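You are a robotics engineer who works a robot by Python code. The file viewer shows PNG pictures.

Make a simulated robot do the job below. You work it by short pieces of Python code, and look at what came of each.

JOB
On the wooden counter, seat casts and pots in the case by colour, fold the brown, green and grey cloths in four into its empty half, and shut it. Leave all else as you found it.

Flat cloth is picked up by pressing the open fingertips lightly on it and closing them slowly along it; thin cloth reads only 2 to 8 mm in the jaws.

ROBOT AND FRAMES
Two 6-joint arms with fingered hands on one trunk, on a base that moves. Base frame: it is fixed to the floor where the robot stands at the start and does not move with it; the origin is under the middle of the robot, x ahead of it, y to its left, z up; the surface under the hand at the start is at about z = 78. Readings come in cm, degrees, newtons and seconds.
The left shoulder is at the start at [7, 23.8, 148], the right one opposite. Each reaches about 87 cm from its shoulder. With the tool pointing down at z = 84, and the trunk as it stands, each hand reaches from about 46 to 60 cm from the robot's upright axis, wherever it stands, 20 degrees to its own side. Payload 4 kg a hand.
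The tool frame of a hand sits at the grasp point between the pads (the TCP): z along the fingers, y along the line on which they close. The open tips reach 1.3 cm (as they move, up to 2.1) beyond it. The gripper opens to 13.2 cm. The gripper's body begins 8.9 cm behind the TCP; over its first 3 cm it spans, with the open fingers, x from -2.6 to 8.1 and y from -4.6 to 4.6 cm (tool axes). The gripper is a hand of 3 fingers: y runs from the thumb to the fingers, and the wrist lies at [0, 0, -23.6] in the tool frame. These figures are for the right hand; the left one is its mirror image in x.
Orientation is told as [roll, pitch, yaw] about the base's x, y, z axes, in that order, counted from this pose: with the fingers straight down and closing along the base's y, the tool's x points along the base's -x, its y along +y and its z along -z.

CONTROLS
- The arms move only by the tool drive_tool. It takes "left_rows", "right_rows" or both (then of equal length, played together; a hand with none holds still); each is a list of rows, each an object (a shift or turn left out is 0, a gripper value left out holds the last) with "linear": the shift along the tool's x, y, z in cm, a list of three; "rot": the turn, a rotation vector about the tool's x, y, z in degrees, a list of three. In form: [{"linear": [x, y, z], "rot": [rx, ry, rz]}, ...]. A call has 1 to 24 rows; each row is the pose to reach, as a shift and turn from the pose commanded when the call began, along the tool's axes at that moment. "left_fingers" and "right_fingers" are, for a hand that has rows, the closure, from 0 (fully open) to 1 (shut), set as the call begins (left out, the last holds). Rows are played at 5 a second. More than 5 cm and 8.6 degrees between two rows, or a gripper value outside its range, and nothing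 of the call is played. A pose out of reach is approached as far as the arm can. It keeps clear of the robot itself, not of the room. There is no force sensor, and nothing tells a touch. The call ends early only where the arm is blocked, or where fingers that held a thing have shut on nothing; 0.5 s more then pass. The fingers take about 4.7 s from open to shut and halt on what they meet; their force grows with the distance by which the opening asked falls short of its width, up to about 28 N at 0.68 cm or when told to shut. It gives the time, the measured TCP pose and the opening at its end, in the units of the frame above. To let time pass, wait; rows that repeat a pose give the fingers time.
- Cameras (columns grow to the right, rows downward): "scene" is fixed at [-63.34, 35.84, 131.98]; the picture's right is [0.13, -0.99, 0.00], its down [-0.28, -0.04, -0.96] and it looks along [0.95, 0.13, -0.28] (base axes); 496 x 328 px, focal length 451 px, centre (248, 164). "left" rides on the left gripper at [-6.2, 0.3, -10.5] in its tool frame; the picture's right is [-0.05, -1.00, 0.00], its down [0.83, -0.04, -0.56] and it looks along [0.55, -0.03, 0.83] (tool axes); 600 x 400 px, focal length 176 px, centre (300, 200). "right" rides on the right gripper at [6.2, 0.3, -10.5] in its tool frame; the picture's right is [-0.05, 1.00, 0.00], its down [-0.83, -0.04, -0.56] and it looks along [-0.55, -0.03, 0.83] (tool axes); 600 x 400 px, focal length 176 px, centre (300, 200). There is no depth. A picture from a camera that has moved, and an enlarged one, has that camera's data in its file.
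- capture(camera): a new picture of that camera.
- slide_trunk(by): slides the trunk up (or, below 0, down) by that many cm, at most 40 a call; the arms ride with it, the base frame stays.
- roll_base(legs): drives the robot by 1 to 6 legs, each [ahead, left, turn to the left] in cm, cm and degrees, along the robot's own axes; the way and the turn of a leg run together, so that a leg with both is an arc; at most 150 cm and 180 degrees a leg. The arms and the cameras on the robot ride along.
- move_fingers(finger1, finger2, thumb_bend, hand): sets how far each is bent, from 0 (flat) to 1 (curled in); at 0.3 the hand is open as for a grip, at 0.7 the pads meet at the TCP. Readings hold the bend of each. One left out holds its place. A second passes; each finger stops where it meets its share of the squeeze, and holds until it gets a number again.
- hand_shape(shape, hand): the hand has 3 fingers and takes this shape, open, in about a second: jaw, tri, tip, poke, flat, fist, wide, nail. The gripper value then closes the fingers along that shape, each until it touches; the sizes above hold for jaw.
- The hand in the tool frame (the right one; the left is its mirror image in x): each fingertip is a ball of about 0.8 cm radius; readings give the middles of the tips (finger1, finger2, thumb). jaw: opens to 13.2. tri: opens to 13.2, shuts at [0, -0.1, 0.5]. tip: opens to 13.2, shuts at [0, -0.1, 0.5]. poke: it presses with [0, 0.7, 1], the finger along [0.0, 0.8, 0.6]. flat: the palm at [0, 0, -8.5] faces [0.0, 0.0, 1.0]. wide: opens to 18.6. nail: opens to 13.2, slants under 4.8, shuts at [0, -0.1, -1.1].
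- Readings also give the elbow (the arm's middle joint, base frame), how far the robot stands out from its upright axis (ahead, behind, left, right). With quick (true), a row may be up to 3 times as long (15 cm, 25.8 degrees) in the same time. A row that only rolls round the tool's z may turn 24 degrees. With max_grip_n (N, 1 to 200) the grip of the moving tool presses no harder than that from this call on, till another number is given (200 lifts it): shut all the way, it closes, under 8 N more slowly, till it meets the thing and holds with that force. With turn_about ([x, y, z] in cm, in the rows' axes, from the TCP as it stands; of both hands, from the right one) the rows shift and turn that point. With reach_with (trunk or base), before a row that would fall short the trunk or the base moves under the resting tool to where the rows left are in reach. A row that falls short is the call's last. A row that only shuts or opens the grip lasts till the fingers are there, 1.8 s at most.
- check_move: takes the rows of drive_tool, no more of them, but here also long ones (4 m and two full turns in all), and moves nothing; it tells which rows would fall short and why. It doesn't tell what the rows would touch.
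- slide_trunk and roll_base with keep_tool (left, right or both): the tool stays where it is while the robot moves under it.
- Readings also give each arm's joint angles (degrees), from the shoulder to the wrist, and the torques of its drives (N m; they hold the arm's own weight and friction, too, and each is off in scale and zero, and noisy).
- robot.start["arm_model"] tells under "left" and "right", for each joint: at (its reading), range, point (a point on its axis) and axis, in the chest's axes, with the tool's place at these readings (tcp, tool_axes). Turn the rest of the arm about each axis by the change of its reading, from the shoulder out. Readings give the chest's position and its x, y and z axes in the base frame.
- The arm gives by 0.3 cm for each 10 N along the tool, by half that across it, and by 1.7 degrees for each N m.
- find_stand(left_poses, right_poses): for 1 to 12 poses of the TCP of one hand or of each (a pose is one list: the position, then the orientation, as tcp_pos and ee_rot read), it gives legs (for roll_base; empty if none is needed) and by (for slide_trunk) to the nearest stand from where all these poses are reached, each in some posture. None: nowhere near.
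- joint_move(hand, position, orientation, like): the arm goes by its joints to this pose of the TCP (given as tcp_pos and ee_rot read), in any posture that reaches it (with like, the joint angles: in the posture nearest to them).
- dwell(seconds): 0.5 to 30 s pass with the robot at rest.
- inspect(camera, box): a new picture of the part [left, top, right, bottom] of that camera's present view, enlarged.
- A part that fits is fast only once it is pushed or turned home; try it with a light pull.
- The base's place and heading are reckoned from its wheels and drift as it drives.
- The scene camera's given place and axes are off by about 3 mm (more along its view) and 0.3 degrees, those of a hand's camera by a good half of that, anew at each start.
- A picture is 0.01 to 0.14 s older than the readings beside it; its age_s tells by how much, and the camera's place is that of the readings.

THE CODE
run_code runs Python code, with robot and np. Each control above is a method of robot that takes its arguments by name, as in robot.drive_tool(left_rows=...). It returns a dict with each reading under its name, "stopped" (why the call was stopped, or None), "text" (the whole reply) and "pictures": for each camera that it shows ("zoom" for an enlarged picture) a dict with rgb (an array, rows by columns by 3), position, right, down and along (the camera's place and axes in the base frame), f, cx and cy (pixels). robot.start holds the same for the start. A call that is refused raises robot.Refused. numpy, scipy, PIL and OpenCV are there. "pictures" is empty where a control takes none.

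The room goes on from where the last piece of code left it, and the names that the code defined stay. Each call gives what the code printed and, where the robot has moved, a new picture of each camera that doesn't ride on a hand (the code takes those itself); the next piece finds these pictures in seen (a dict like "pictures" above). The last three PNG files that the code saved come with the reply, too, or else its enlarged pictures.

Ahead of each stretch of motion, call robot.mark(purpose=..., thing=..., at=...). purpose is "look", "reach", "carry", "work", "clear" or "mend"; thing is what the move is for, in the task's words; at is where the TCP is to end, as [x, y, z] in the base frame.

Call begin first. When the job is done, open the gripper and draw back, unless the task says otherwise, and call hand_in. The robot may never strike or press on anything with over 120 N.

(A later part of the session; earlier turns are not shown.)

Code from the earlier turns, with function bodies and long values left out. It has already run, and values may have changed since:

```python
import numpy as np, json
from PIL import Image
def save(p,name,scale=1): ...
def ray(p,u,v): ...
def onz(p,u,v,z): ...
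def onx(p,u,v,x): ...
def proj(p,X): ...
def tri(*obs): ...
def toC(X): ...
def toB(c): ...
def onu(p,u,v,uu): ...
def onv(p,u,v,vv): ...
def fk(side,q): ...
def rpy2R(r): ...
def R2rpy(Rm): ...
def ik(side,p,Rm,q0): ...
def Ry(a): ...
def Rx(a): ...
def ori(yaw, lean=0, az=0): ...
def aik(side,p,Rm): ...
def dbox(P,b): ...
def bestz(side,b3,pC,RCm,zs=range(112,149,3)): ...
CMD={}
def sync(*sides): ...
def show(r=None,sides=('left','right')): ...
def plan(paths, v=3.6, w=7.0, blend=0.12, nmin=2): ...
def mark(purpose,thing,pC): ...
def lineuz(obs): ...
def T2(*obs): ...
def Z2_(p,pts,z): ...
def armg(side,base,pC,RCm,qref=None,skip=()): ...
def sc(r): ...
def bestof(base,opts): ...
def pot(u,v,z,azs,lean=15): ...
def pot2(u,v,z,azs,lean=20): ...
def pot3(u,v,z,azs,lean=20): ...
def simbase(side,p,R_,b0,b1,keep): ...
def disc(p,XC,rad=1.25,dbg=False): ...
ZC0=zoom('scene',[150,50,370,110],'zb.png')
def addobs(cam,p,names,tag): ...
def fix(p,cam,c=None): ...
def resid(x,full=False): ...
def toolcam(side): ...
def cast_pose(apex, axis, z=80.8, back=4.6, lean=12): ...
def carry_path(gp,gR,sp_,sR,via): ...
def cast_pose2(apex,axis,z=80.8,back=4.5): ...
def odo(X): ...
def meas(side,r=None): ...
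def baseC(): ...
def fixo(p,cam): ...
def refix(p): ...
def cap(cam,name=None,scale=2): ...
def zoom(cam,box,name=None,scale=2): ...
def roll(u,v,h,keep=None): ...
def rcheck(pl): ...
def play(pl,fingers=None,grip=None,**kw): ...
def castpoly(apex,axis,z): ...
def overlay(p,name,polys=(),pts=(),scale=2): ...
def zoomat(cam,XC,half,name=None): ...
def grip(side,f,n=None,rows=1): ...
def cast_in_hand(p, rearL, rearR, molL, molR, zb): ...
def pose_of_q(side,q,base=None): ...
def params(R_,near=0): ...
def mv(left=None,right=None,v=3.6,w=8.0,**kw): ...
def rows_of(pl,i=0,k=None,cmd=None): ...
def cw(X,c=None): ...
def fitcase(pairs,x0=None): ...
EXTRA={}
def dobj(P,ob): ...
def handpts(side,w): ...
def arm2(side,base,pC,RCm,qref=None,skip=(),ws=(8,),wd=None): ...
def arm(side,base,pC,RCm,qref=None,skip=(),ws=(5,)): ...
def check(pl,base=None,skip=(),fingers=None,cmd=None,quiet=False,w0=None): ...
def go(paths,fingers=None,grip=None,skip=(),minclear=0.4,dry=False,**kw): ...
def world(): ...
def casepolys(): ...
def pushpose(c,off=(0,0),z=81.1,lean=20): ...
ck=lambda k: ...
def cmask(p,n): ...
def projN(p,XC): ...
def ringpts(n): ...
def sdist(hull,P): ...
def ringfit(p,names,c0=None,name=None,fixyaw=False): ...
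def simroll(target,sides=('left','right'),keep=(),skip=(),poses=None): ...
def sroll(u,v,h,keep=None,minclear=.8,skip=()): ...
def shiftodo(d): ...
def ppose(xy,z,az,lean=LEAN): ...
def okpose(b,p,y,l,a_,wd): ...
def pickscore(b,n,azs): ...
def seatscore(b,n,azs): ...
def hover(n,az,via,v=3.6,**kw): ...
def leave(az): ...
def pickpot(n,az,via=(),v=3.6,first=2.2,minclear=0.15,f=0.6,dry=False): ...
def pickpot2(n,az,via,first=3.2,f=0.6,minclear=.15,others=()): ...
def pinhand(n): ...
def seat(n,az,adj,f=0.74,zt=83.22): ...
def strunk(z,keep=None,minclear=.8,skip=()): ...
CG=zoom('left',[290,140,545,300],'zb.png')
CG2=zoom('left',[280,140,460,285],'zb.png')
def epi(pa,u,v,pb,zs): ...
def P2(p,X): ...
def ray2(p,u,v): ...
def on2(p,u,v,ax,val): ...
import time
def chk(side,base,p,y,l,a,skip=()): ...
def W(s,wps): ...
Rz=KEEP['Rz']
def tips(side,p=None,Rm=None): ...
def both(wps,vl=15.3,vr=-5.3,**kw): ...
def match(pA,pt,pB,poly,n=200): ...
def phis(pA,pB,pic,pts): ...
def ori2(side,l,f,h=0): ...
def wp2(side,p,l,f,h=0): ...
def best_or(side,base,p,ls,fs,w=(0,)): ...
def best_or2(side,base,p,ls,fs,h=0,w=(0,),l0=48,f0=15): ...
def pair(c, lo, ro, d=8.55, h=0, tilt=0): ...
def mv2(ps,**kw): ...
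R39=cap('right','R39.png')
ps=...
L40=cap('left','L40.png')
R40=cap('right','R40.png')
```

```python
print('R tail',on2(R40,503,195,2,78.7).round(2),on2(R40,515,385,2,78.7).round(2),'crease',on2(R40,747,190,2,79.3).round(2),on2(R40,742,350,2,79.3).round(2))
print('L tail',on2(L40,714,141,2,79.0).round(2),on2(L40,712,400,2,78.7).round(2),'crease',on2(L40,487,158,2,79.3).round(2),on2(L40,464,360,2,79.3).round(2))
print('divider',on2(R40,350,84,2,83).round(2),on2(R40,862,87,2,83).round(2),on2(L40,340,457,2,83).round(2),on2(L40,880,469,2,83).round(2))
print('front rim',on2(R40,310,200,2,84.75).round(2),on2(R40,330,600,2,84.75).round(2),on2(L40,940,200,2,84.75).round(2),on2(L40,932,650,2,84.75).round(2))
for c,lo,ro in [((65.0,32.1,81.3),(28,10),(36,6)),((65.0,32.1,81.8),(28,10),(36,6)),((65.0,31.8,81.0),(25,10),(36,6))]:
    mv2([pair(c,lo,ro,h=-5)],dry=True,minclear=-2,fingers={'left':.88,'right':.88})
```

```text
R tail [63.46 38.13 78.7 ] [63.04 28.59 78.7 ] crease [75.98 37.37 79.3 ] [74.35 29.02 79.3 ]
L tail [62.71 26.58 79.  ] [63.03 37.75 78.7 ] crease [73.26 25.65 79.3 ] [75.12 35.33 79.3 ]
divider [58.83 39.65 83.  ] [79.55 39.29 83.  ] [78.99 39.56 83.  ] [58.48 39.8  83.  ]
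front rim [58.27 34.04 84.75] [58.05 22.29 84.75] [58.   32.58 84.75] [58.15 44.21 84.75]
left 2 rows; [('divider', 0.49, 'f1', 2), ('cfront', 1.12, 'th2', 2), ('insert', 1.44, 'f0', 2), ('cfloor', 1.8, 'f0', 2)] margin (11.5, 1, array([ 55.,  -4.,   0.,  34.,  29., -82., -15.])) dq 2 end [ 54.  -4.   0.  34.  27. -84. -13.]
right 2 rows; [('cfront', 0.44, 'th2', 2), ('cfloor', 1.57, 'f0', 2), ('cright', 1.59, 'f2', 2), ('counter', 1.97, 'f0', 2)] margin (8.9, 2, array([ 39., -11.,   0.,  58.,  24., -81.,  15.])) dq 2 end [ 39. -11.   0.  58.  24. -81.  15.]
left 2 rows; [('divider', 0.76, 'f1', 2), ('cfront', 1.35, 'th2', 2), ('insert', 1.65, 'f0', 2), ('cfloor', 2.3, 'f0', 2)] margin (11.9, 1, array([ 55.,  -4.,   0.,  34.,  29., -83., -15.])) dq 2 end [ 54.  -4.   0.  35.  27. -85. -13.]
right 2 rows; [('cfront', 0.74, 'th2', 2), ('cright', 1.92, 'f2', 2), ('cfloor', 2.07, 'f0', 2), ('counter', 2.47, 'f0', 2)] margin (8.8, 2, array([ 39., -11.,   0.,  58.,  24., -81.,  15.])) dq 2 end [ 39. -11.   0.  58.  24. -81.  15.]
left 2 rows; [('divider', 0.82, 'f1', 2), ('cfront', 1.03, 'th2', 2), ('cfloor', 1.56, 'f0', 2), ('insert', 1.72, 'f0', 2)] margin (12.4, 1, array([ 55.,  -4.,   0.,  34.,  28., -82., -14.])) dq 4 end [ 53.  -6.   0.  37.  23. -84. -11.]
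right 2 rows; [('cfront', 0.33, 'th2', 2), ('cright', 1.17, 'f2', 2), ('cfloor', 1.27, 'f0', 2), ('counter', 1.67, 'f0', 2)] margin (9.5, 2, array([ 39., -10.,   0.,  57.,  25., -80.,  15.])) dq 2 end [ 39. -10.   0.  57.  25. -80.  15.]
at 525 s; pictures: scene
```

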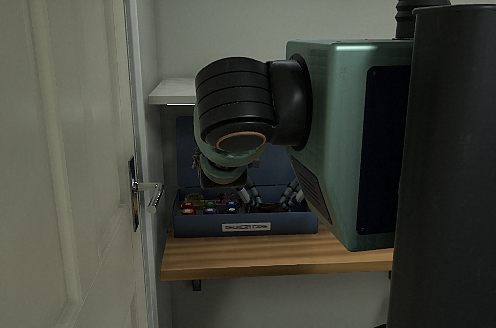

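```python
r=mv2([pair((65.2,31.8,81.6),(27,10),(36,6),h=-2)],v=1.5,minclear=0.5)
if r:
    mark('clear','brown cloth',(65,38,88))
    r=grip(['left','right'],1-1.5/13.2)
    pl,pr=CMD['left'][0],CMD['right'][0]
    r=mv(left=[wp2('left',pl+[0,.7,2.6],27,10,-2),wp2('left',pl+[-1,1.0,6.5],30,14,-2)],right=[wp2('right',pr+[0,-1.2,2.6],36,6,-2),wp2('right',pr+[-1,-3,6.5],40,10,-2)],v=2.0,minclear=0.4)
time.sleep(2)
L41=cap('left','L41.png');R41=cap('right','R41.png')
```

```text
left 3 rows; [('divider', 0.78, 'f1', 3), ('cfront', 1.37, 'th2', 3), ('insert', 1.71, 'f0', 3), ('cfloor', 2.05, 'f0', 3)] margin (12.5, 1, array([ 55.,  -4.,   0.,  35.,  29., -82., -14.])) dq 4 end [ 51.  -5.   0.  41.  25. -85.  -8.]
right 3 rows; [('cfront', 1.36, 'th2', 3), ('cright', 1.7, 'f2', 3), ('cfloor', 1.83, 'f0', 3), ('counter', 2.23, 'f0', 3)] margin (12.3, 1, array([ 41., -10.,   0.,  56.,  27., -80.,  13.])) dq 2 end [ 41. -10.   0.  54.  26. -81.  12.]
t 526.4 stopped None base [ -0.3  20.9   7.  122.7]
  left [65.26 36.33 82.03] z [ 0.14 -0.46 -0.88] y [ 0.98 -0.04  0.17] w 0.0 q [50.4, -5.2, 0.0, 42.0, 24.4, -85.5, -8.0] err [-0.01  0.   -0.05]
  right [64.95 27.25 82.12] z [ 0.1   0.59 -0.8 ] y [ 0.99 -0.03  0.1 ] w 0.0 q [41.0, -9.5, 0.0, 55.0, 26.5, -82.0, 11.8] err [-0.04  0.05  0.08]
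t 527.6 left w 1.65 tips [[-1.21, 1.53, 0.52], [1.22, 1.62, 0.56], [0.04, -1.65, 0.35]] pos [65.28 36.35 82.05]
t 527.6 right w 1.65 tips [[1.22, 1.58, 0.43], [-1.25, 1.51, 0.48], [-0.02, -1.67, 0.36]] pos [64.96 27.25 82.13]
left 5 rows; [('divider', 0.95, 'f0', 1), ('cfront', 1.38, 'th2', 1), ('insert', 1.91, 'f0', 1), ('cfloor', 2.65, 'th0', 1)] margin (18.1, 1, array([ 51.,  -5.,   0.,  41.,  25., -86.,  -8.])) dq 6 end [ 46.  -3.   0.  60.  29. -95.  -5.]
right 5 rows; [('cfront', 1.35, 'th2', 1), ('cright', 1.81, 'f2', 1), ('cfloor', 2.41, 'f0', 1), ('counter', 2.81, 'f0', 1)] margin (12.6, 1, array([ 41.,  -9.,   0.,  55.,  26., -82.,  12.])) dq 6 end [ 36.  -6.   0.  73.  32. -91.  14.]
t 529.7 stopped None base [ -0.3  20.9   7.  122.6]
  left [64.26 37.33 88.55] z [ 0.19 -0.51 -0.84] y [ 0.97 -0.04  0.24] w 1.62 q [46.0, -3.3, 0.0, 60.4, 29.2, -95.8, -5.0] err [-0.01  0.   -0.03]
  right [63.96 24.27 88.67] z [ 0.16  0.64 -0.75] y [ 0.98 -0.04  0.18] w 1.6 q [36.0, -6.4, 0.0, 74.1, 31.6, -91.1, 14.4] err [-0.03  0.07  0.13]
at 530 s; pictures: scene, L41.png, R41.png
```

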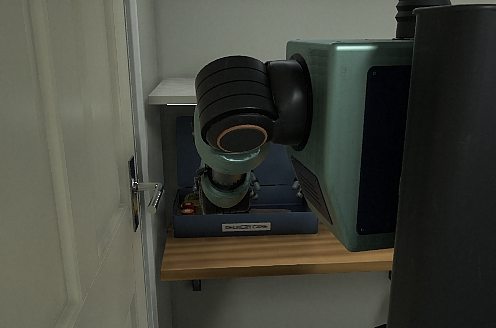

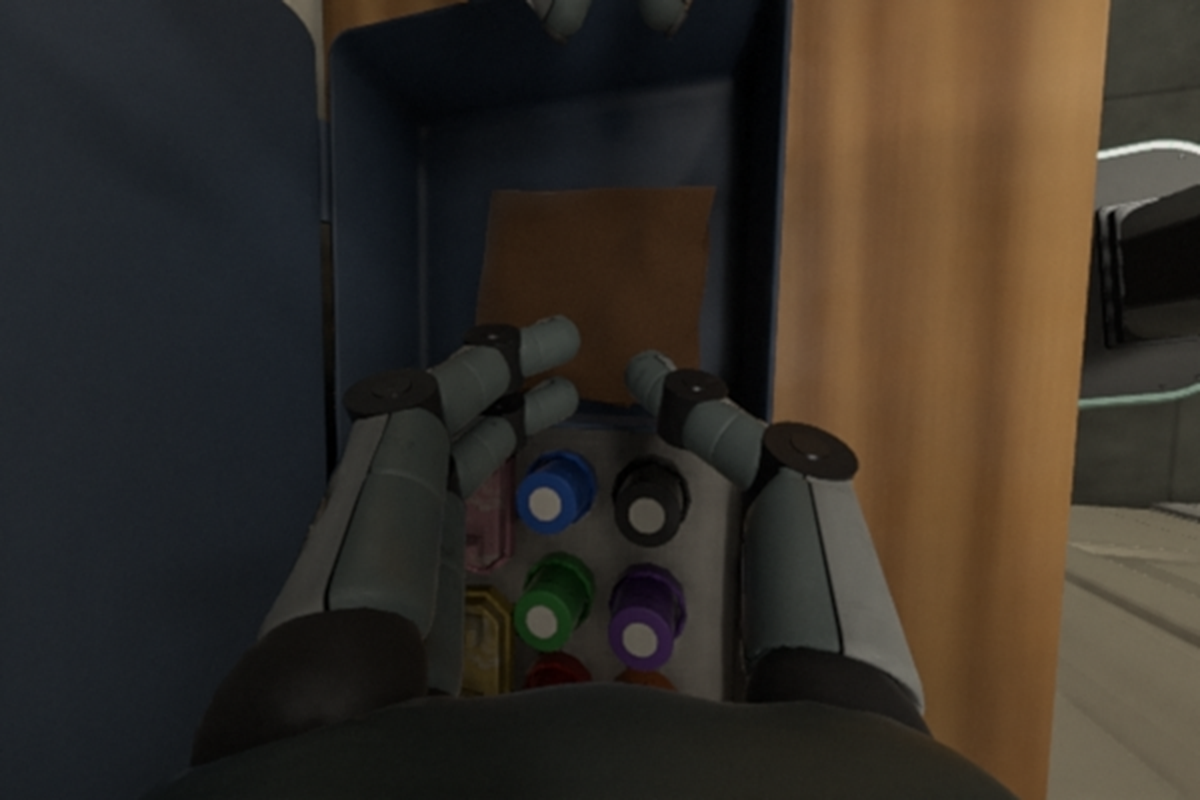

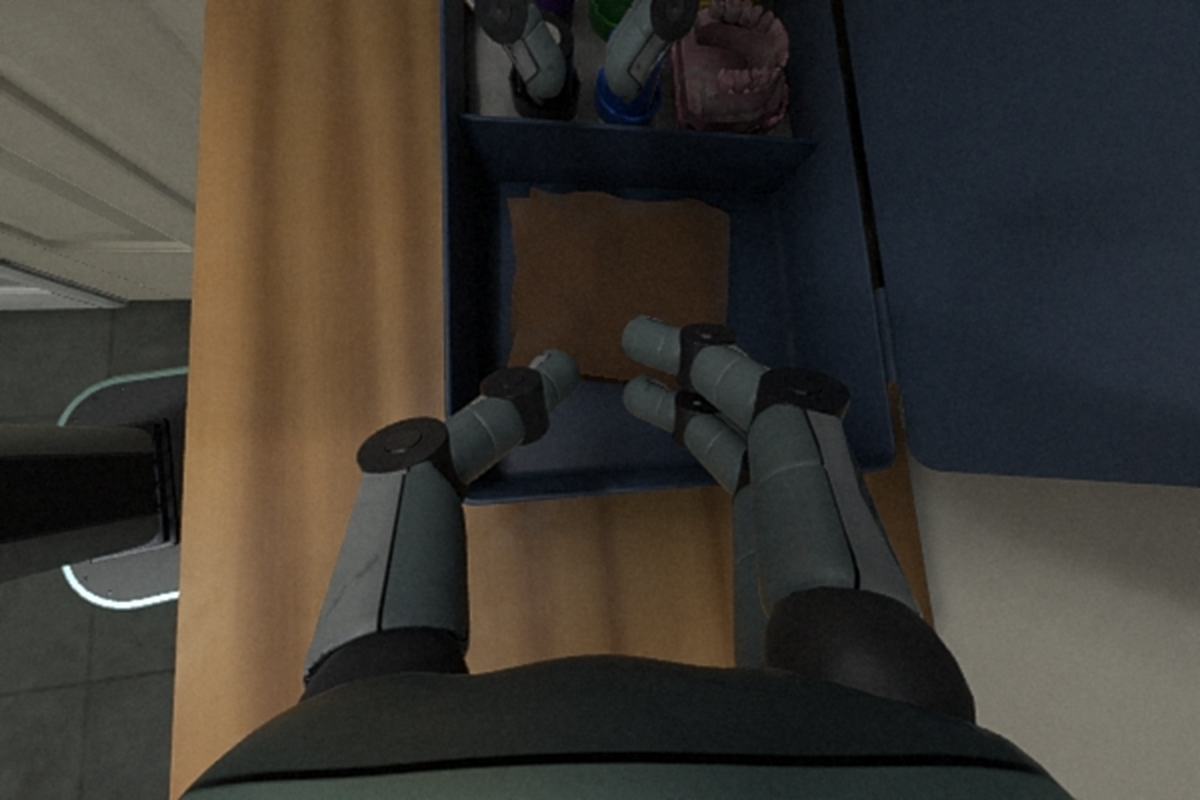

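```python
def bright(p,name,g=2.0):
    im=np.clip(p['rgb'].astype(float)*g,0,255).astype(np.uint8)
    Image.fromarray(im).resize((im.shape[1]*2,im.shape[0]*2),Image.LANCZOS).save(name)
R42=zoom('right',[235,80,385,200]);bright(R42,'R42.png')
L42=zoom('left',[215,80,385,215]);bright(L42,'L42.png')
for nm,X in dict(nr=on2(L41,714,186,2,79.2),fr=on2(L41,492,190,2,79.6),nl=on2(R41,508,199,2,79),fl=on2(R41,729,212,2,79.6)).items(): print(nm,X.round(1))
save(CG2,'CG2.png',2)
```

```text
nr [60.  26.7 79.2]
fr [73.2 25.7 79.6]
nl [60.7 38.  79. ]
fl [75.4 37.  79.6]
at 530 s; pictures: R42.png, L42.png, CG2.png
```

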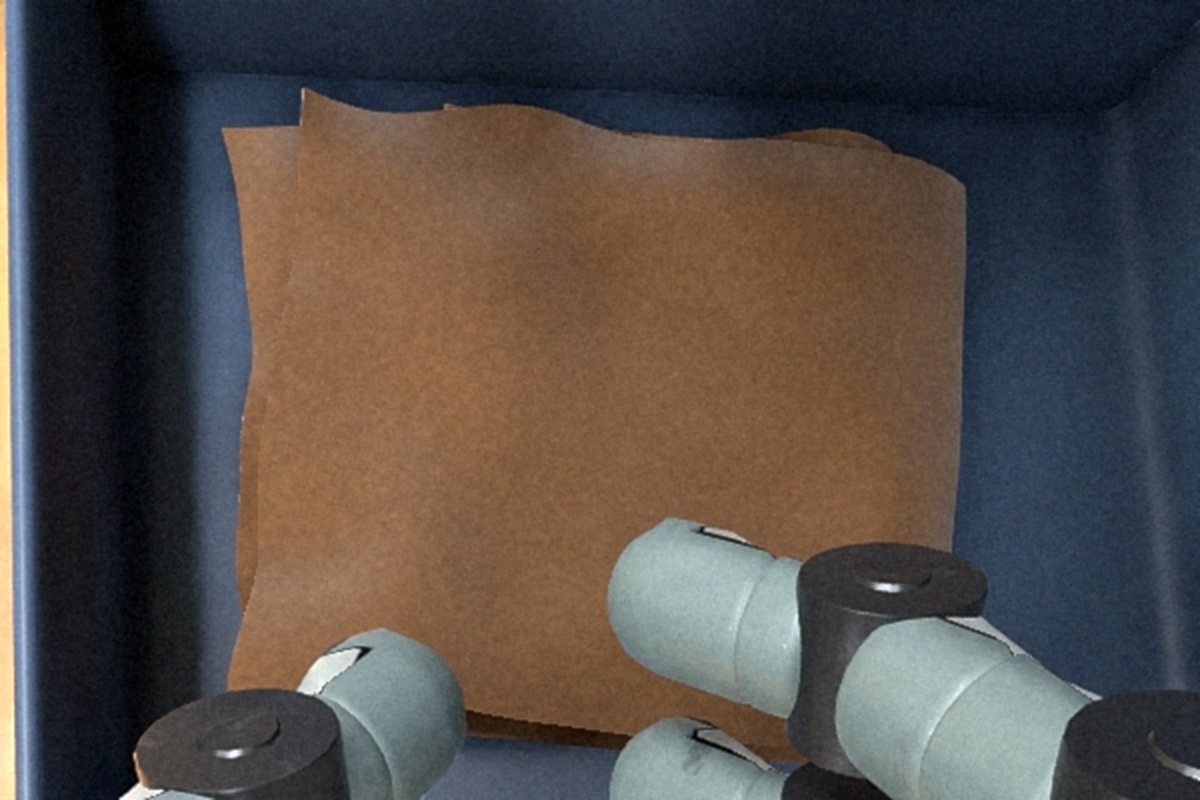

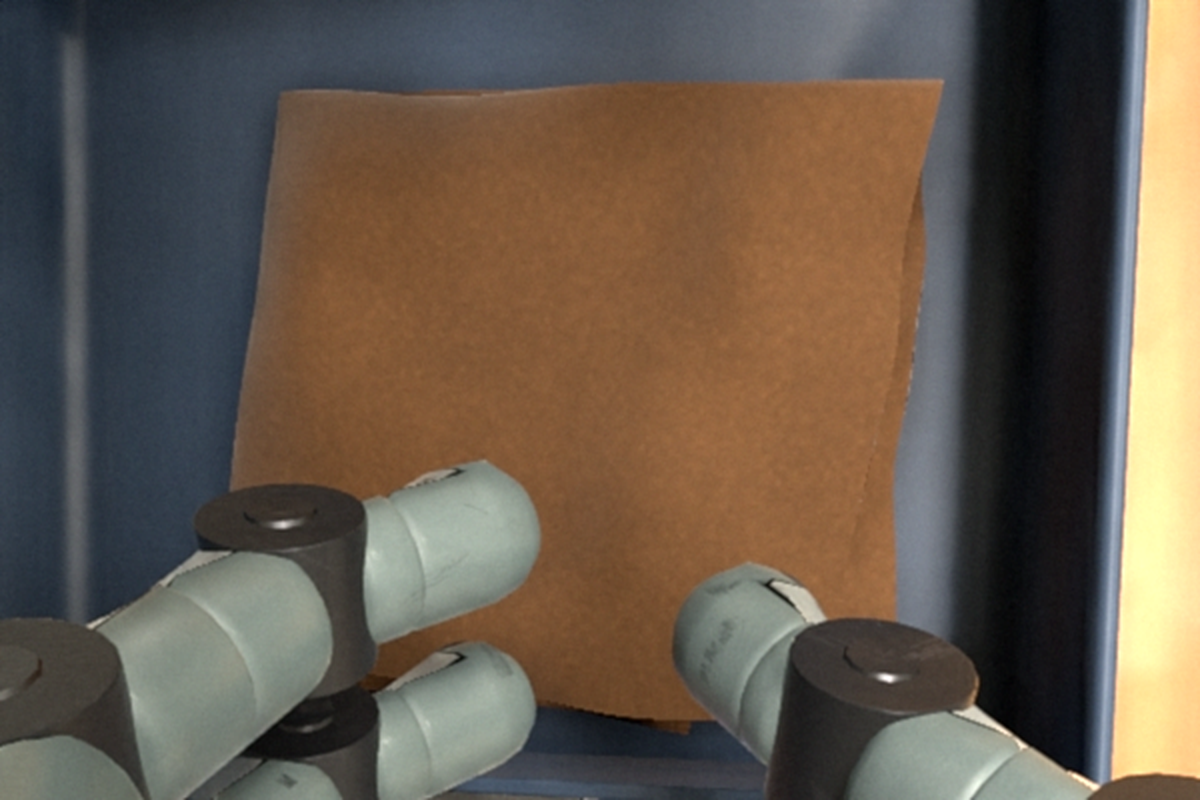

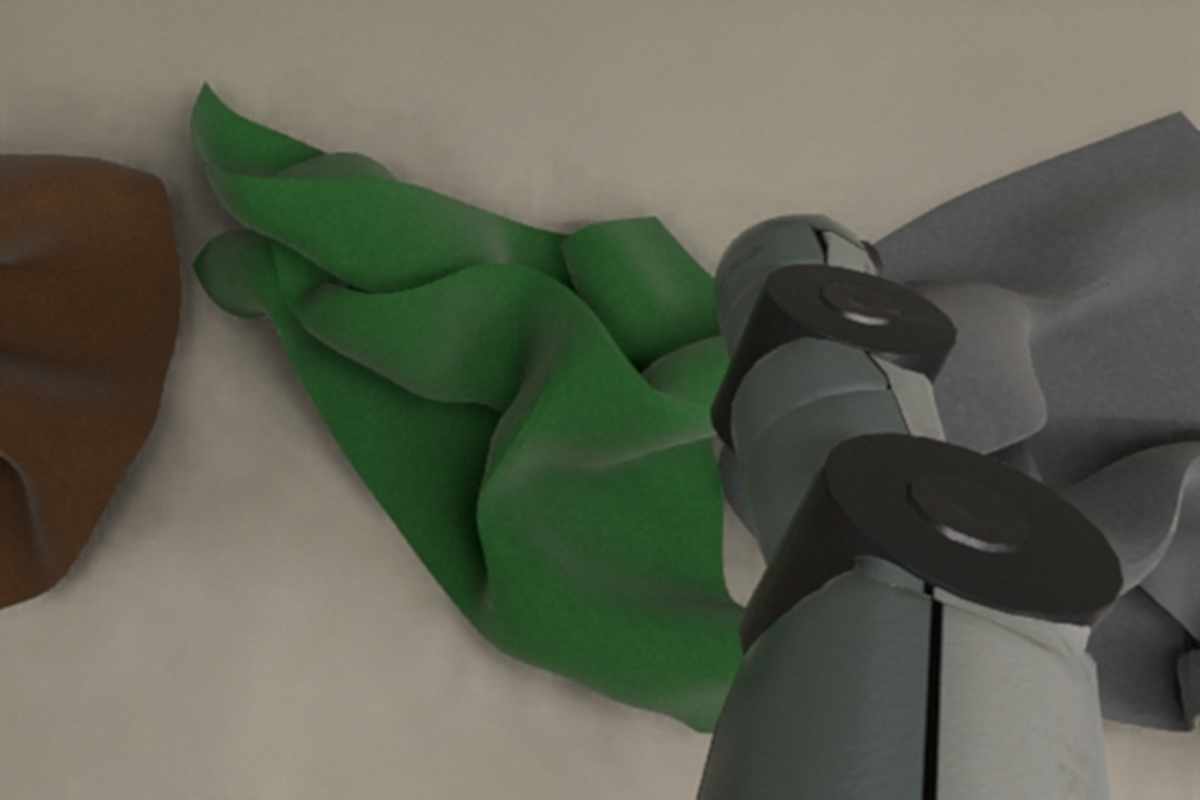

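```python
for n in ('CG','CG2','CY2','CB2','ZC0','Zsb'):
    p=globals()[n];print(n,p['rgb'].shape,ray2(p,0,0)[0].round(1),p['f'])
save(CG,'CG.png',2);save(Zsb,'Zsb.png',2);save(ZC0,'ZC0.png',2)
```

```text
CG (400, 600, 3) [ 57.6  37.  148.3] 415.3
CG2 (400, 600, 3) [ 57.6  37.  148.3] 486.9
CY2 (400, 600, 3) [ 57.6  37.  148.3] 455.5
CB2 (400, 600, 3) [ 57.6  37.  148.3] 543.1
ZC0 (328, 496, 3) [-54.2  48.8 132. ] 1015.9
Zsb (328, 496, 3) [-54.2  48.8 132. ] 1862.4
at 530 s; pictures: CG.png, Zsb.png, ZC0.png
```

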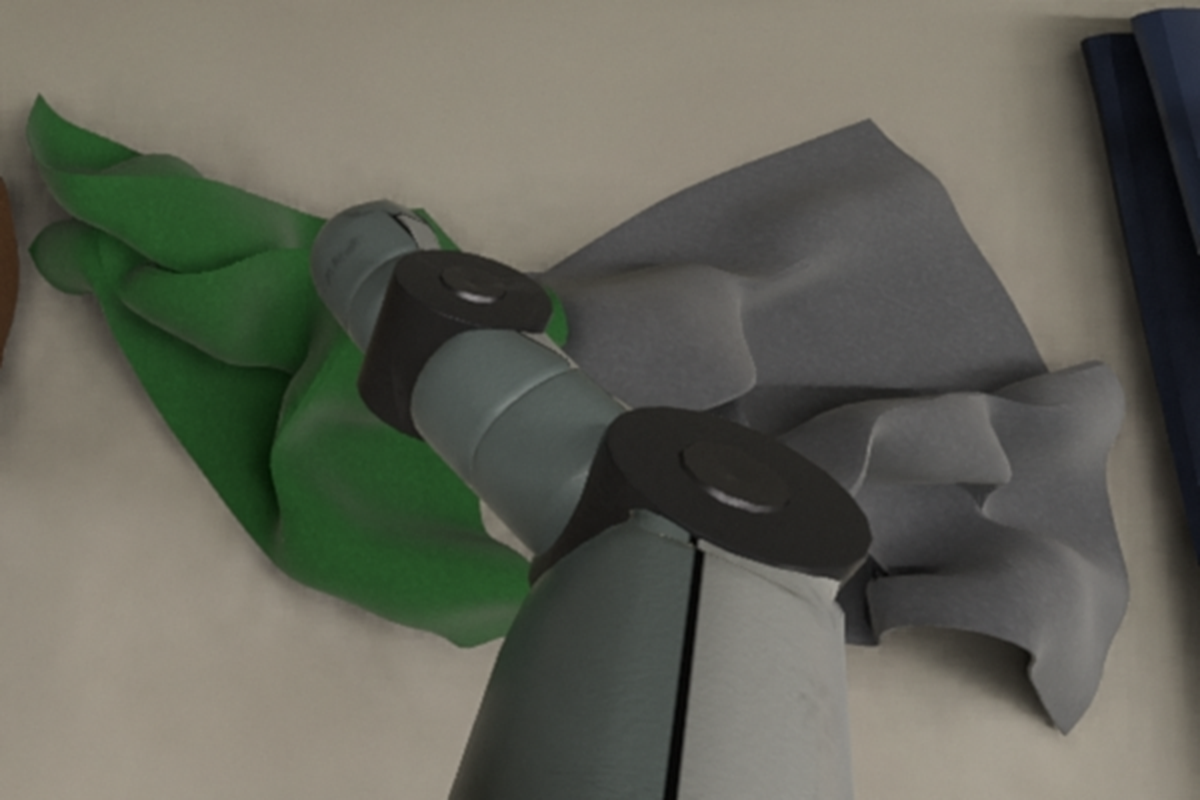

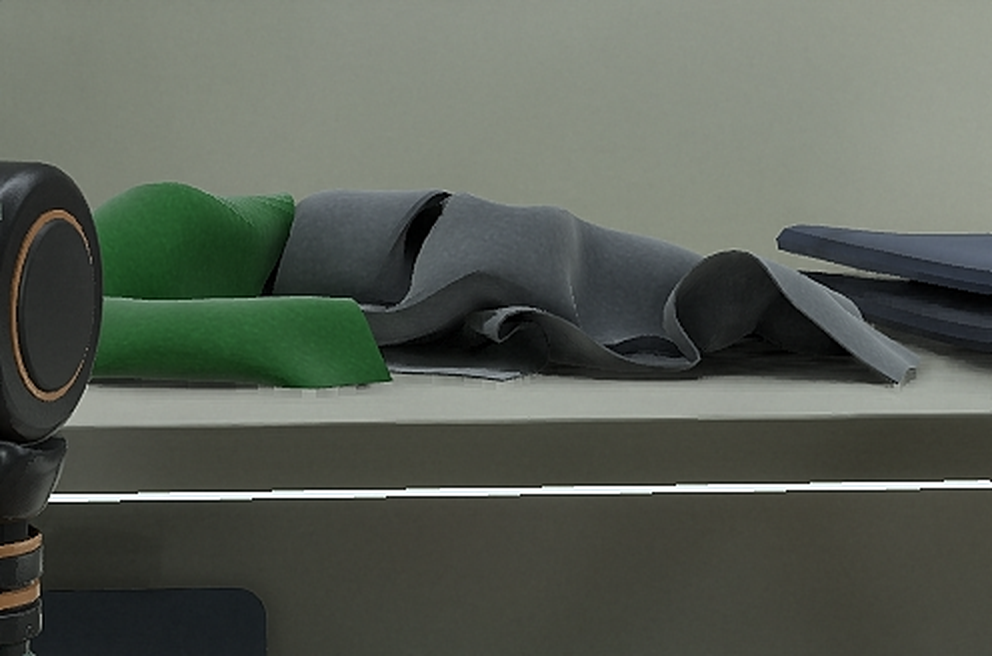

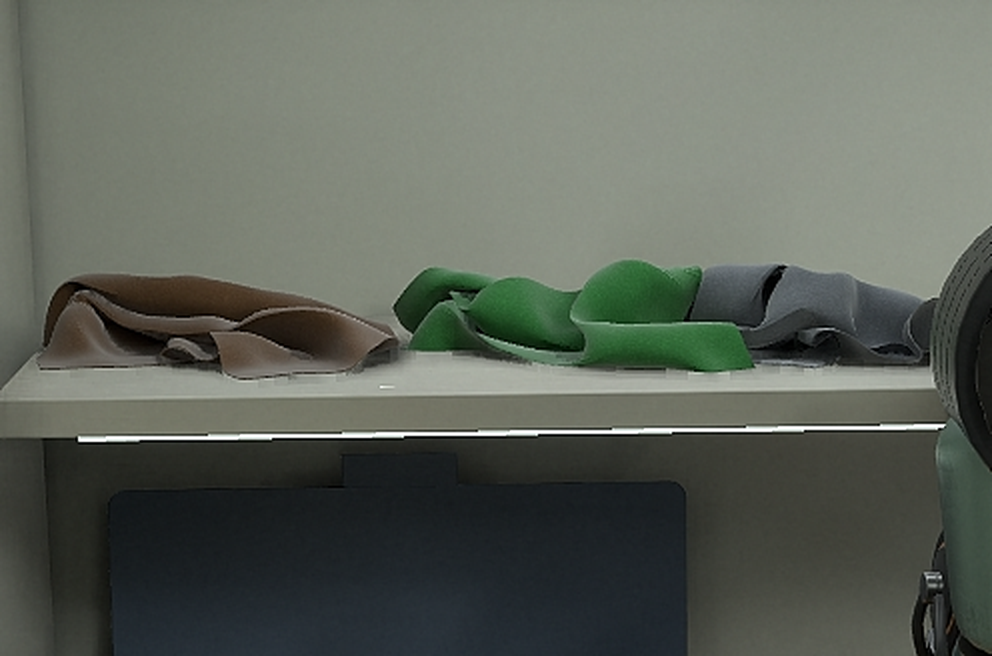

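```python
print('corner',[on2(ZC0,753,368,2,z).round(1) for z in (117.9,118.1)],[on2(Zsb,392,380,2,z).round(1) for z in (117.9,118.1)])
print('front kink',T2((CG2,705,730),(Zsb,300,386)))
print('ridge end',[on2(Zsb,355,298,0,u).round(1) for u in (55,56,57,58)])
EXTRA.pop('cloths2',None);EXTRA['navy']=([55,-20,118],[82,4,122.5]);wd=world()
for zc in (143,146,149):
    b=(-0.3,20.9,7,zc)
    for l,f in ((30,0),(38,0),(38,10),(45,10)):
        p,y,le,az=wp2('right',(56,25.5,119.9),l,f)
        print(zc,l,f,chk('right',b,p,y,le,az))
b=baseC()
for s_,p,l,f in (('left',(41,41,100),30,45),('left',(41,41,102),25,50),('right',(41.5,19,100),50,35),('right',(41.5,19,102),50,40)):
    print(s_,p,chk(s_,b,*wp2(s_,p,l,f)))
```

```text
corner [array([ 57.2,  22.6, 117.9]), array([ 55.6,  22.9, 118.1])] [array([ 57.3,  22.4, 117.9]), array([ 55.7,  22.8, 118.1])]
front kink (array([ 54.43,  25.71, 118.17]), [0.14, 0.14])
ridge end [array([ 55. ,  24.2, 120.6]), array([ 56. ,  23.9, 120.5]), array([ 57. ,  23.7, 120.4]), array([ 58. ,  23.5, 120.3])]
143 30 0 (array([  41.,  -16.,    0.,   90.,   19., -121.,   29.]), -6.3, 0.07, ('shelf', 'f0'))
143 38 0 (array([  39.,  -12.,    0.,   92.,   31., -117.,   31.]), -2.0, -0.03, ('shelf', 'f0'))
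143 38 10 (array([  33.,  -15.,    0.,  100.,   24., -114.,   24.]), -2.6, 0.13, ('shelf', 'th0'))
143 45 10 (array([  32.,  -10.,    0.,  100.,   35., -109.,   26.]), 4.9, 0.17, ('shelf', 'th0'))
146 30 0 (array([  38.,  -16.,    0.,   89.,   18., -118.,   26.]), -3.1, 0.07, ('shelf', 'f0'))
146 38 0 (array([  36.,  -12.,    0.,   91.,   30., -114.,   29.]), 1.1, -0.03, ('shelf', 'f0'))
146 38 10 (array([  30.,  -15.,    0.,   99.,   24., -110.,   21.]), -4.1, 0.13, ('shelf', 'th0'))
146 45 10 (array([  29.,  -10.,    0.,   98.,   35., -106.,   23.]), 3.5, 0.17, ('shelf', 'th0'))
149 30 0 (array([  35.,  -16.,    0.,   88.,   18., -115.,   24.]), -3.6, 0.07, ('shelf', 'f0'))
149 38 0 (array([  33.,  -12.,    0.,   89.,   29., -111.,   26.]), 3.3, -0.03, ('shelf', 'f0'))
149 38 10 (array([  27.,  -14.,    0.,   97.,   24., -106.,   19.]), -5.1, 0.13, ('shelf', 'th0'))
149 45 10 (array([  26.,  -10.,    0.,   96.,   34., -102.,   20.]), 2.4, 0.17, ('shelf', 'th0'))
left (41, 41, 100) (array([ -3.,  35.,   0., 144.,  55., -77.,  19.]), 0.5, -7.05, ('lwall', 'elbow'))
left (41, 41, 102) (array([ -3.,  30.,   0., 149.,  46., -81.,  19.]), -4.7, -4.47, ('lwall', 'elbow'))
right (41.5, 19, 100) (array([ -4.,  -1.,   0., 143.,  46., -96.,  14.]), 0.8, 9.82, ('shelf', 'f2'))
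right (41.5, 19, 102) (array([ -4.,  -2.,   0., 146.,  44., -96.,  11.]), -1.9, 8.32, ('shelf', 'f2'))
at 530 s; pictures: none, as the robot has not moved
```

```python
for b in [(-6,21,12,149),(-8,21,12,149),(-8,21,16,149),(-10,21,12,149),(-10,20,14,146),(-10,20,14,143),(-12,20,12,143)]:
    print(b)
    for l,f in ((28,0),(34,3)):
        print('    ',l,f,chk('right',b,*wp2('right',(56,25.5,119.9),l,f),skip=('shelf',)))
    # parked hands at the low trunk
    bl=(b[0],b[1],b[2],122.7);h=b[2]
    for s_,rel,l,f in (('left',(46,9),38,35),('right',(47,-9),42,32)):
        p=Rz(h)@np.array([*rel,0])+[b[0],b[1],100]
        print('    ',s_,p.round(1),chk(s_,bl,*wp2(s_,p,l,f,h)))
```

```text
(-6, 21, 12, 149)
     28 0 (array([  42.,   -6.,    0.,   78.,   24., -110.,   26.]), 4.8, 2.56, ('led', 'th0'))
     34 3 (array([  39.,   -4.,    0.,   82.,   30., -106.,   26.]), 8.9, 2.42, ('led', 'th0'))
     left [ 37.1  39.4 100. ] (array([   8.,   -0.,    0.,  136.,   39., -105.,   12.]), 8.3, 3.58, ('handle', 'fore'))
     right [ 41.8  22.  100. ] (array([  11.,    4.,    0.,  131.,   47., -103.,   15.]), 12.1, 7.72, ('shelf', 'wrist'))
(-8, 21, 12, 149)
     28 0 (array([  46.,   -5.,    0.,   71.,   24., -108.,   25.]), 7.5, 2.56, ('led', 'th0'))
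     34 3 (array([  42.,   -3.,    0.,   76.,   31., -104.,   24.]), 11.2, 2.42, ('led', 'th0'))
     left [ 35.1  39.4 100. ] (array([   8.,   -0.,    0.,  136.,   39., -105.,   12.]), 8.3, 4.18, ('handle', 'fore'))
     right [ 39.8  22.  100. ] (array([  11.,    4.,    0.,  131.,   47., -103.,   15.]), 12.1, 9.72, ('shelf', 'wrist'))
(-8, 21, 16, 149)
     28 0 (array([  43.,    0.,    0.,   77.,   29., -109.,   28.]), 6.0, 2.56, ('led', 'th0'))
     34 3 (array([  39.,    3.,    0.,   81.,   35., -105.,   28.]), 10.5, 2.42, ('led', 'th0'))
     left [ 33.7  42.3 100. ] (array([   8.,   -0.,    0.,  136.,   39., -105.,   12.]), 8.3, 4.16, ('handle', 'fore'))
     right [ 39.7  25.3 100. ] (array([  11.,    4.,    0.,  131.,   47., -103.,   15.]), 12.1, 8.68, ('shelf', 'wrist'))
(-10, 21, 12, 149)
     28 0 (array([  50.,   -4.,    0.,   64.,   25., -105.,   24.]), 10.5, 2.56, ('led', 'th0'))
     34 3 (array([  46.,   -2.,    0.,   69.,   31., -101.,   23.]), 13.7, 2.42, ('led', 'th0'))
     left [ 33.1  39.4 100. ] (array([   8.,   -0.,    0.,  136.,   39., -105.,   12.]), 8.3, 5.17, ('handle', 'fore'))
     right [ 37.8  22.  100. ] (array([  11.,    4.,    0.,  131.,   47., -103.,   15.]), 12.1, 11.31, ('shelf', 'palm'))
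(-10, 20, 14, 146)
     28 0 (array([  51.,   -3.,    0.,   67.,   26., -108.,   27.]), 6.8, 2.56, ('led', 'th0'))
     34 3 (array([  47.,   -1.,    0.,   73.,   33., -105.,   26.]), 10.4, 2.42, ('led', 'th0'))
     left [ 32.5  39.9 100. ] (array([   8.,   -0.,    0.,  136.,   39., -105.,   12.]), 8.3, 5.82, ('handle', 'fore'))
     right [ 37.8  22.6 100. ] (array([  11.,    4.,    0.,  131.,   47., -103.,   15.]), 12.1, 11.14, ('shelf', 'palm'))
(-10, 20, 14, 143)
     28 0 (array([  54.,   -3.,    0.,   68.,   27., -111.,   29.]), 3.8, 2.56, ('led', 'th0'))
     34 3 (array([  50.,   -1.,    0.,   74.,   33., -108.,   28.]), 7.3, 2.42, ('led', 'th0'))
     left [ 32.5  39.9 100. ] (array([   8.,   -0.,    0.,  136.,   39., -105.,   12.]), 8.3, 5.82, ('handle', 'fore'))
     right [ 37.8  22.6 100. ] (array([  11.,    4.,    0.,  131.,   47., -103.,   15.]), 12.1, 11.14, ('shelf', 'palm'))
(-12, 20, 12, 143)
     28 0 (array([  59.,   -5.,    0.,   57.,   26., -106.,   25.]), 8.5, 2.56, ('led', 'th0'))
     34 3 (array([  55.,   -3.,    0.,   63.,   31., -104.,   25.]), 11.1, 2.42, ('led', 'th0'))
     left [ 31.1  38.4 100. ] (array([   8.,   -0.,    0.,  136.,   39., -105.,   12.]), 8.3, 6.75, ('handle', 'fore'))
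     right [ 35.8  21.  100. ] (array([  11.,    4.,    0.,  131.,   47., -103.,   15.]), 12.1, 12.74, ('shelf', 'f2'))
at 530 s; pictures: none, as the robot has not moved
```

```python
mark('reach','green cloth',(42,22,126))
r=mv(left=[wp2('left',(60,35.5,91),32,24)],right=[wp2('right',(60,22.5,91),42,18)],v=3,fingers={'right':1-4.6/13.2},minclear=1.0)
if r: r=sroll(-11,19.5,12,minclear=1.5)
if r: r=mv(left=[wp2('left',(40,37,98),36,34,8),wp2('left',(35,37,101),37,38,10)],right=[wp2('right',(44,24,96),42,24,6),wp2('right',(40,22,103),42,32,6)],minclear=1.5)
if r: r=strunk(146,minclear=1.5)
time.sleep(.5)
R43=cap('right','R43.png');S43=zoom('scene',[225,45,375,115],'S43.png')
```

```text
left 3 rows; [('led', 1.68, 'wrist', 3), ('shelf', 2.08, 'wrist', 3)] margin (16.2, 3, array([ 31.,  -5.,   0.,  87.,  30., -97.,  -3.])) dq 14 end [ 31.  -5.   0.  87.  30. -97.  -3.]
right 3 rows; [] margin (11.6, 3, array([ 26.,  -5.,   0.,  92.,  34., -94.,  11.])) dq 10 end [ 26.  -5.   0.  92.  34. -94.  11.]
t 531.6 stopped None base [ -0.4  20.9   7.  122.6]
  left [59.98 35.46 91.04] z [ 0.35 -0.53 -0.77] y [0.91 0.   0.41] w 1.62 q [31.0, -5.0, 0.0, 87.8, 30.1, -97.1, -2.4] err [-0.02 -0.04  0.04]
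  right [60.03 22.64 91.  ] z [ 0.23  0.67 -0.71] y [ 0.95 -0.    0.31] w 4.58 q [26.1, -5.5, 0.0, 92.6, 34.0, -93.8, 11.4] err [0.03 0.14 0.  ]
base move left [('led', 1.68, 'wrist', np.float64(0.0)), ('shelf', 2.08, 'wrist', np.float64(0.0)), ('handle', 2.93, 'fore', np.float64(1.0))] margin 16.3 end [47.86 39.39 91.  ]
base move right [('led', 3.28, 'wrist', np.float64(0.25)), ('shelf', 3.68, 'wrist', np.float64(0.0)), ('cfront', 4.16, 'th0', np.float64(0.0))] margin 11.7 end [49.   26.44 91.  ]
t 533.4 stopped None base [-10.9  19.5  12.  122.6]
  left [47.89 39.4  91.  ] z [ 0.39 -0.5  -0.77] y [0.91 0.08 0.41] w 1.62 q [31.0, -5.0, 0.0, 87.8, 30.1, -97.0, -2.5] err [0. 0. 0.]
  right [49.09 26.6  91.  ] z [ 0.17  0.69 -0.71] y [0.95 0.08 0.31] w 4.58 q [26.3, -5.4, 0.0, 92.3, 34.2, -94.0, 11.6] err [0. 0. 0.]
left 7 rows; [] margin (3.7, 5, array([  15.,   -7.,    0.,  124.,   33., -105.,    3.])) dq 10 end [  12.   -6.    0.  132.   34. -106.    5.]
right 7 rows; [] margin (7.8, 7, array([  18.,   -4.,    0.,  129.,   37., -107.,   18.])) dq 8 end [  18.   -4.    0.  129.   37. -107.   18.]
t 535.2 stopped None base [-11.   19.5  12.  122.6]
  left [ 34.93  37.   100.96] z [ 0.59 -0.51 -0.63] y [0.78 0.14 0.62] w 1.62 q [12.2, -6.9, 0.0, 132.1, 33.5, -106.4, 5.0] err [-0.07 -0.   -0.04]
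  right [ 40.01  21.95 103.03] z [ 0.32  0.71 -0.63] y [0.84 0.09 0.53] w 4.58 q [18.2, -3.0, 0.0, 128.8, 37.8, -107.2, 18.3] err [ 0.01 -0.05  0.03]
base move left [('handle', 7.11, 'fore', np.float64(0.0)), ('lwall', 10.0, 'wrist', np.float64(0.0)), ('shelf', 10.65, 'f0', np.float64(0.67))] margin 4.9 end [ 35.    37.   124.35]
base move right [('shelf', 3.87, 'f1', np.float64(0.5)), ('led', 4.57, 'f1', np.float64(0.42)), ('navy', 17.04, 'palm', np.float64(0.33))] margin 7.9 end [ 40.    22.   126.35]
t 538.6 stopped None base [-11.   19.5  12.  146. ]
  left [ 35.06  37.03 124.26] z [ 0.59 -0.51 -0.63] y [0.78 0.13 0.61] w 1.62 q [12.3, -6.8, 0.0, 131.9, 33.6, -106.3, 5.0] err [0. 0. 0.]
  right [ 40.06  22.02 126.32] z [ 0.32  0.71 -0.63] y [0.84 0.09 0.53] w 4.58 q [18.2, -3.1, 0.0, 128.8, 37.7, -107.2, 18.2] err [0. 0. 0.]
at 539 s; pictures: scene, R43.png, S43.png
```

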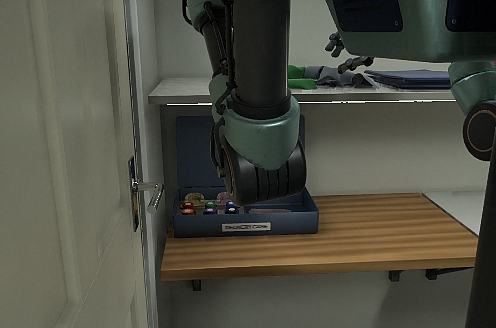

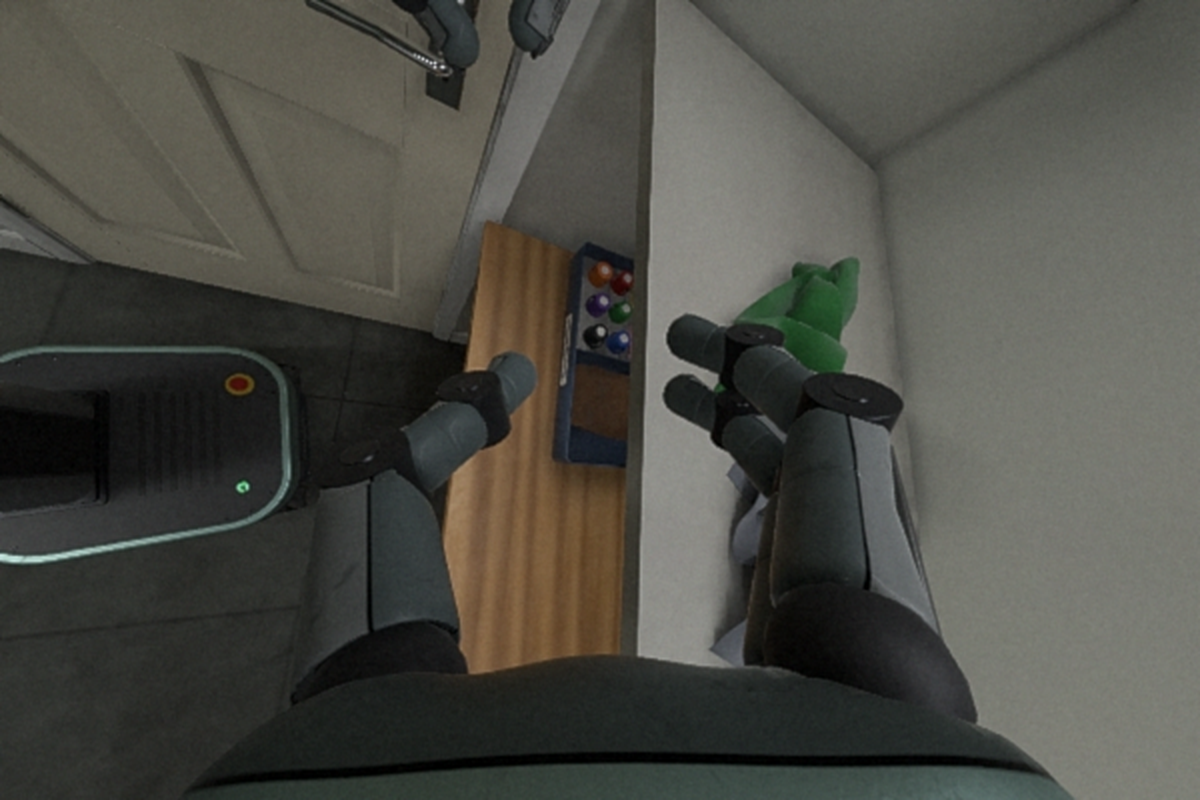

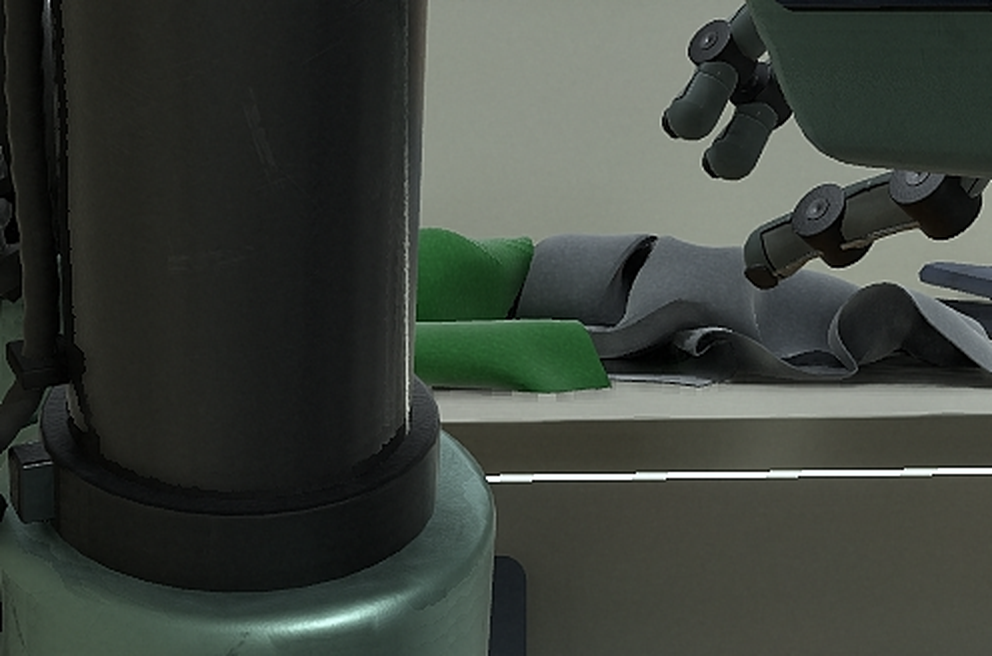

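```python
mark('reach','green cloth',(56,24.5,125))
r=mv(right=[wp2('right',(48,22.5,126.5),38,18),wp2('right',(56,23.3,125.2),32,2)],minclear=1.5)
R44=cap('right','R44.png');R44z=zoom('right',[235,130,385,260],'R44z.png')
```

```text
right 6 rows; [] margin (3.2, 4, array([  43.,   -2.,    0.,   92.,   33., -112.,   28.])) dq 16 end [  56.   -2.    0.   67.   32. -110.   27.]
t 540.2 stopped None base [-10.9  19.6  12.  146. ]
  right [ 55.89  23.25 125.25] z [ 0.03  0.53 -0.85] y [ 1.   -0.    0.04] w 4.58 q [55.2, -1.8, 0.0, 69.2, 31.6, -110.8, 27.9] err [-0.11 -0.05  0.05]
at 540 s; pictures: scene, R44.png, R44z.png
```

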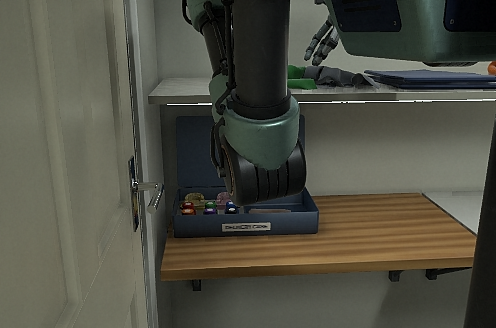

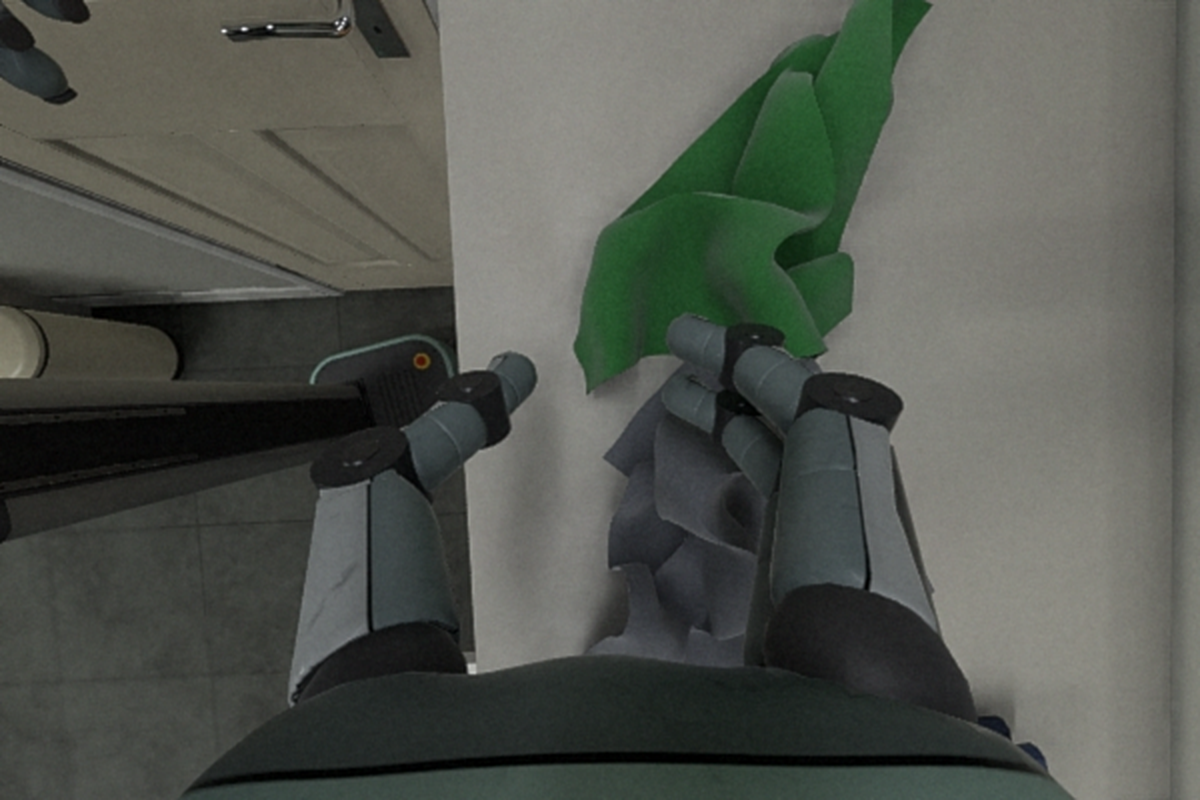

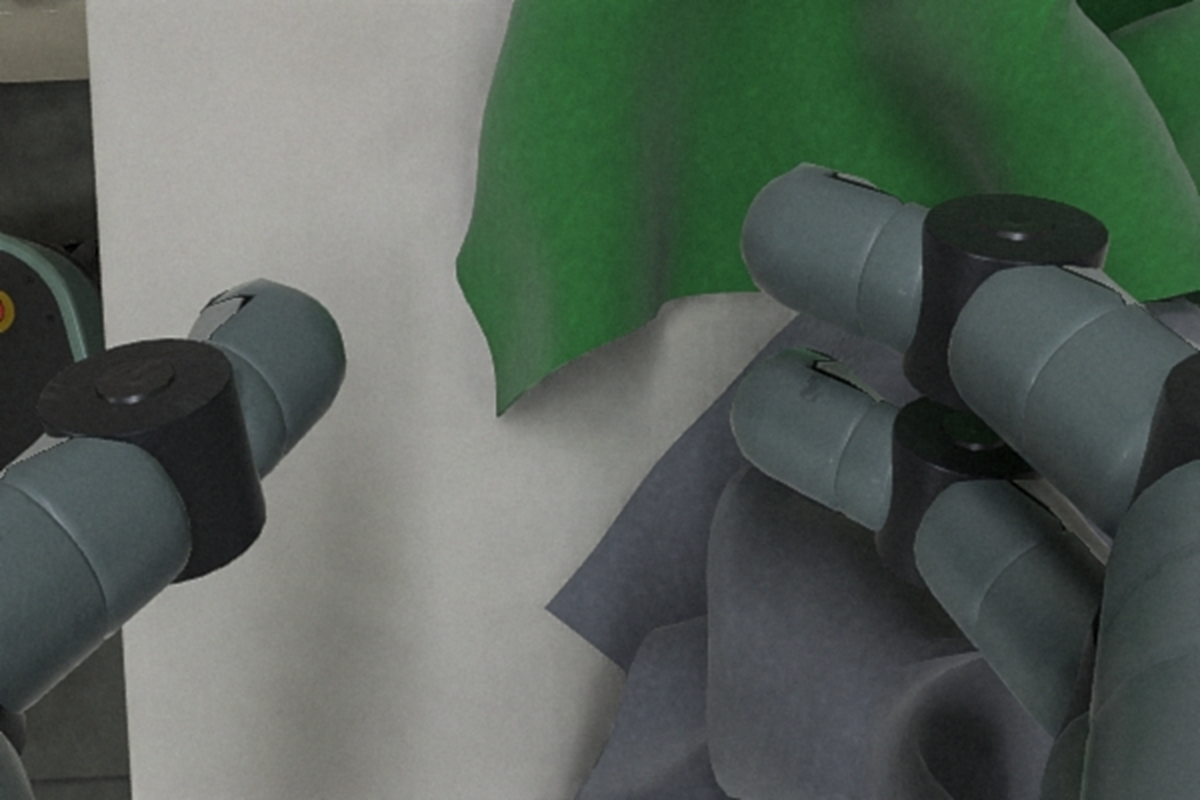

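```python
S44=zoom('scene',[275,58,335,98],'S44.png')
print('corner',on2(R44z,499,417,2,118.0).round(2),T2((R44z,499,417),(S43,611,387)))
print('kink',on2(R44z,457,265,2,118.1).round(2))
print('ridge end',T2((R44z,658,316),(S43,580,320)))
print('right edge',[on2(R44z,a,b_,2,z).round(1) for a,b_,z in [(670,300,119.5),(760,293,118.5),(760,293,119.5)]])
print('shelf edge',on2(R44,452,260,2,117.9).round(2),on2(R44,474,640,2,117.9).round(2))
print('grey corner',on2(R44z,546,607,2,118.0).round(2),on2(R44z,800,315,2,118.0).round(2))
print('front edge',[on2(R44,a,b_,2,z).round(1) for a,b_,z in [(585,290,118.2),(598,235,118.5),(625,213,118.2),(700,135,118.3),(770,68,119)]])
```

```text
corner [ 55.41  22.74 118.  ] (array([ 55.43,  22.81, 118.11]), [0.07, 0.07])
kink [ 54.8   25.46 118.1 ]
ridge end (array([ 57.96,  23.91, 120.36]), [0.33, 0.33])
right edge [array([ 58.3,  24.6, 119.5]), array([ 60.1,  24.7, 118.5]), array([ 59.8,  24.6, 119.5])]
shelf edge [ 48.42  30.43 117.9 ] [ 48.41   9.32 117.9 ]
grey corner [ 56.09  19.29 118.  ] [ 60.86  24.31 118.  ]
front edge [array([ 55.6,  28.4, 118.2]), array([ 56.4,  31.2, 118.5]), array([ 57.9,  32.4, 118.2]), array([ 62.1,  36.3, 118.3]), array([ 65.5,  39. , 119. ])]
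at 540 s; pictures: S44.png
```

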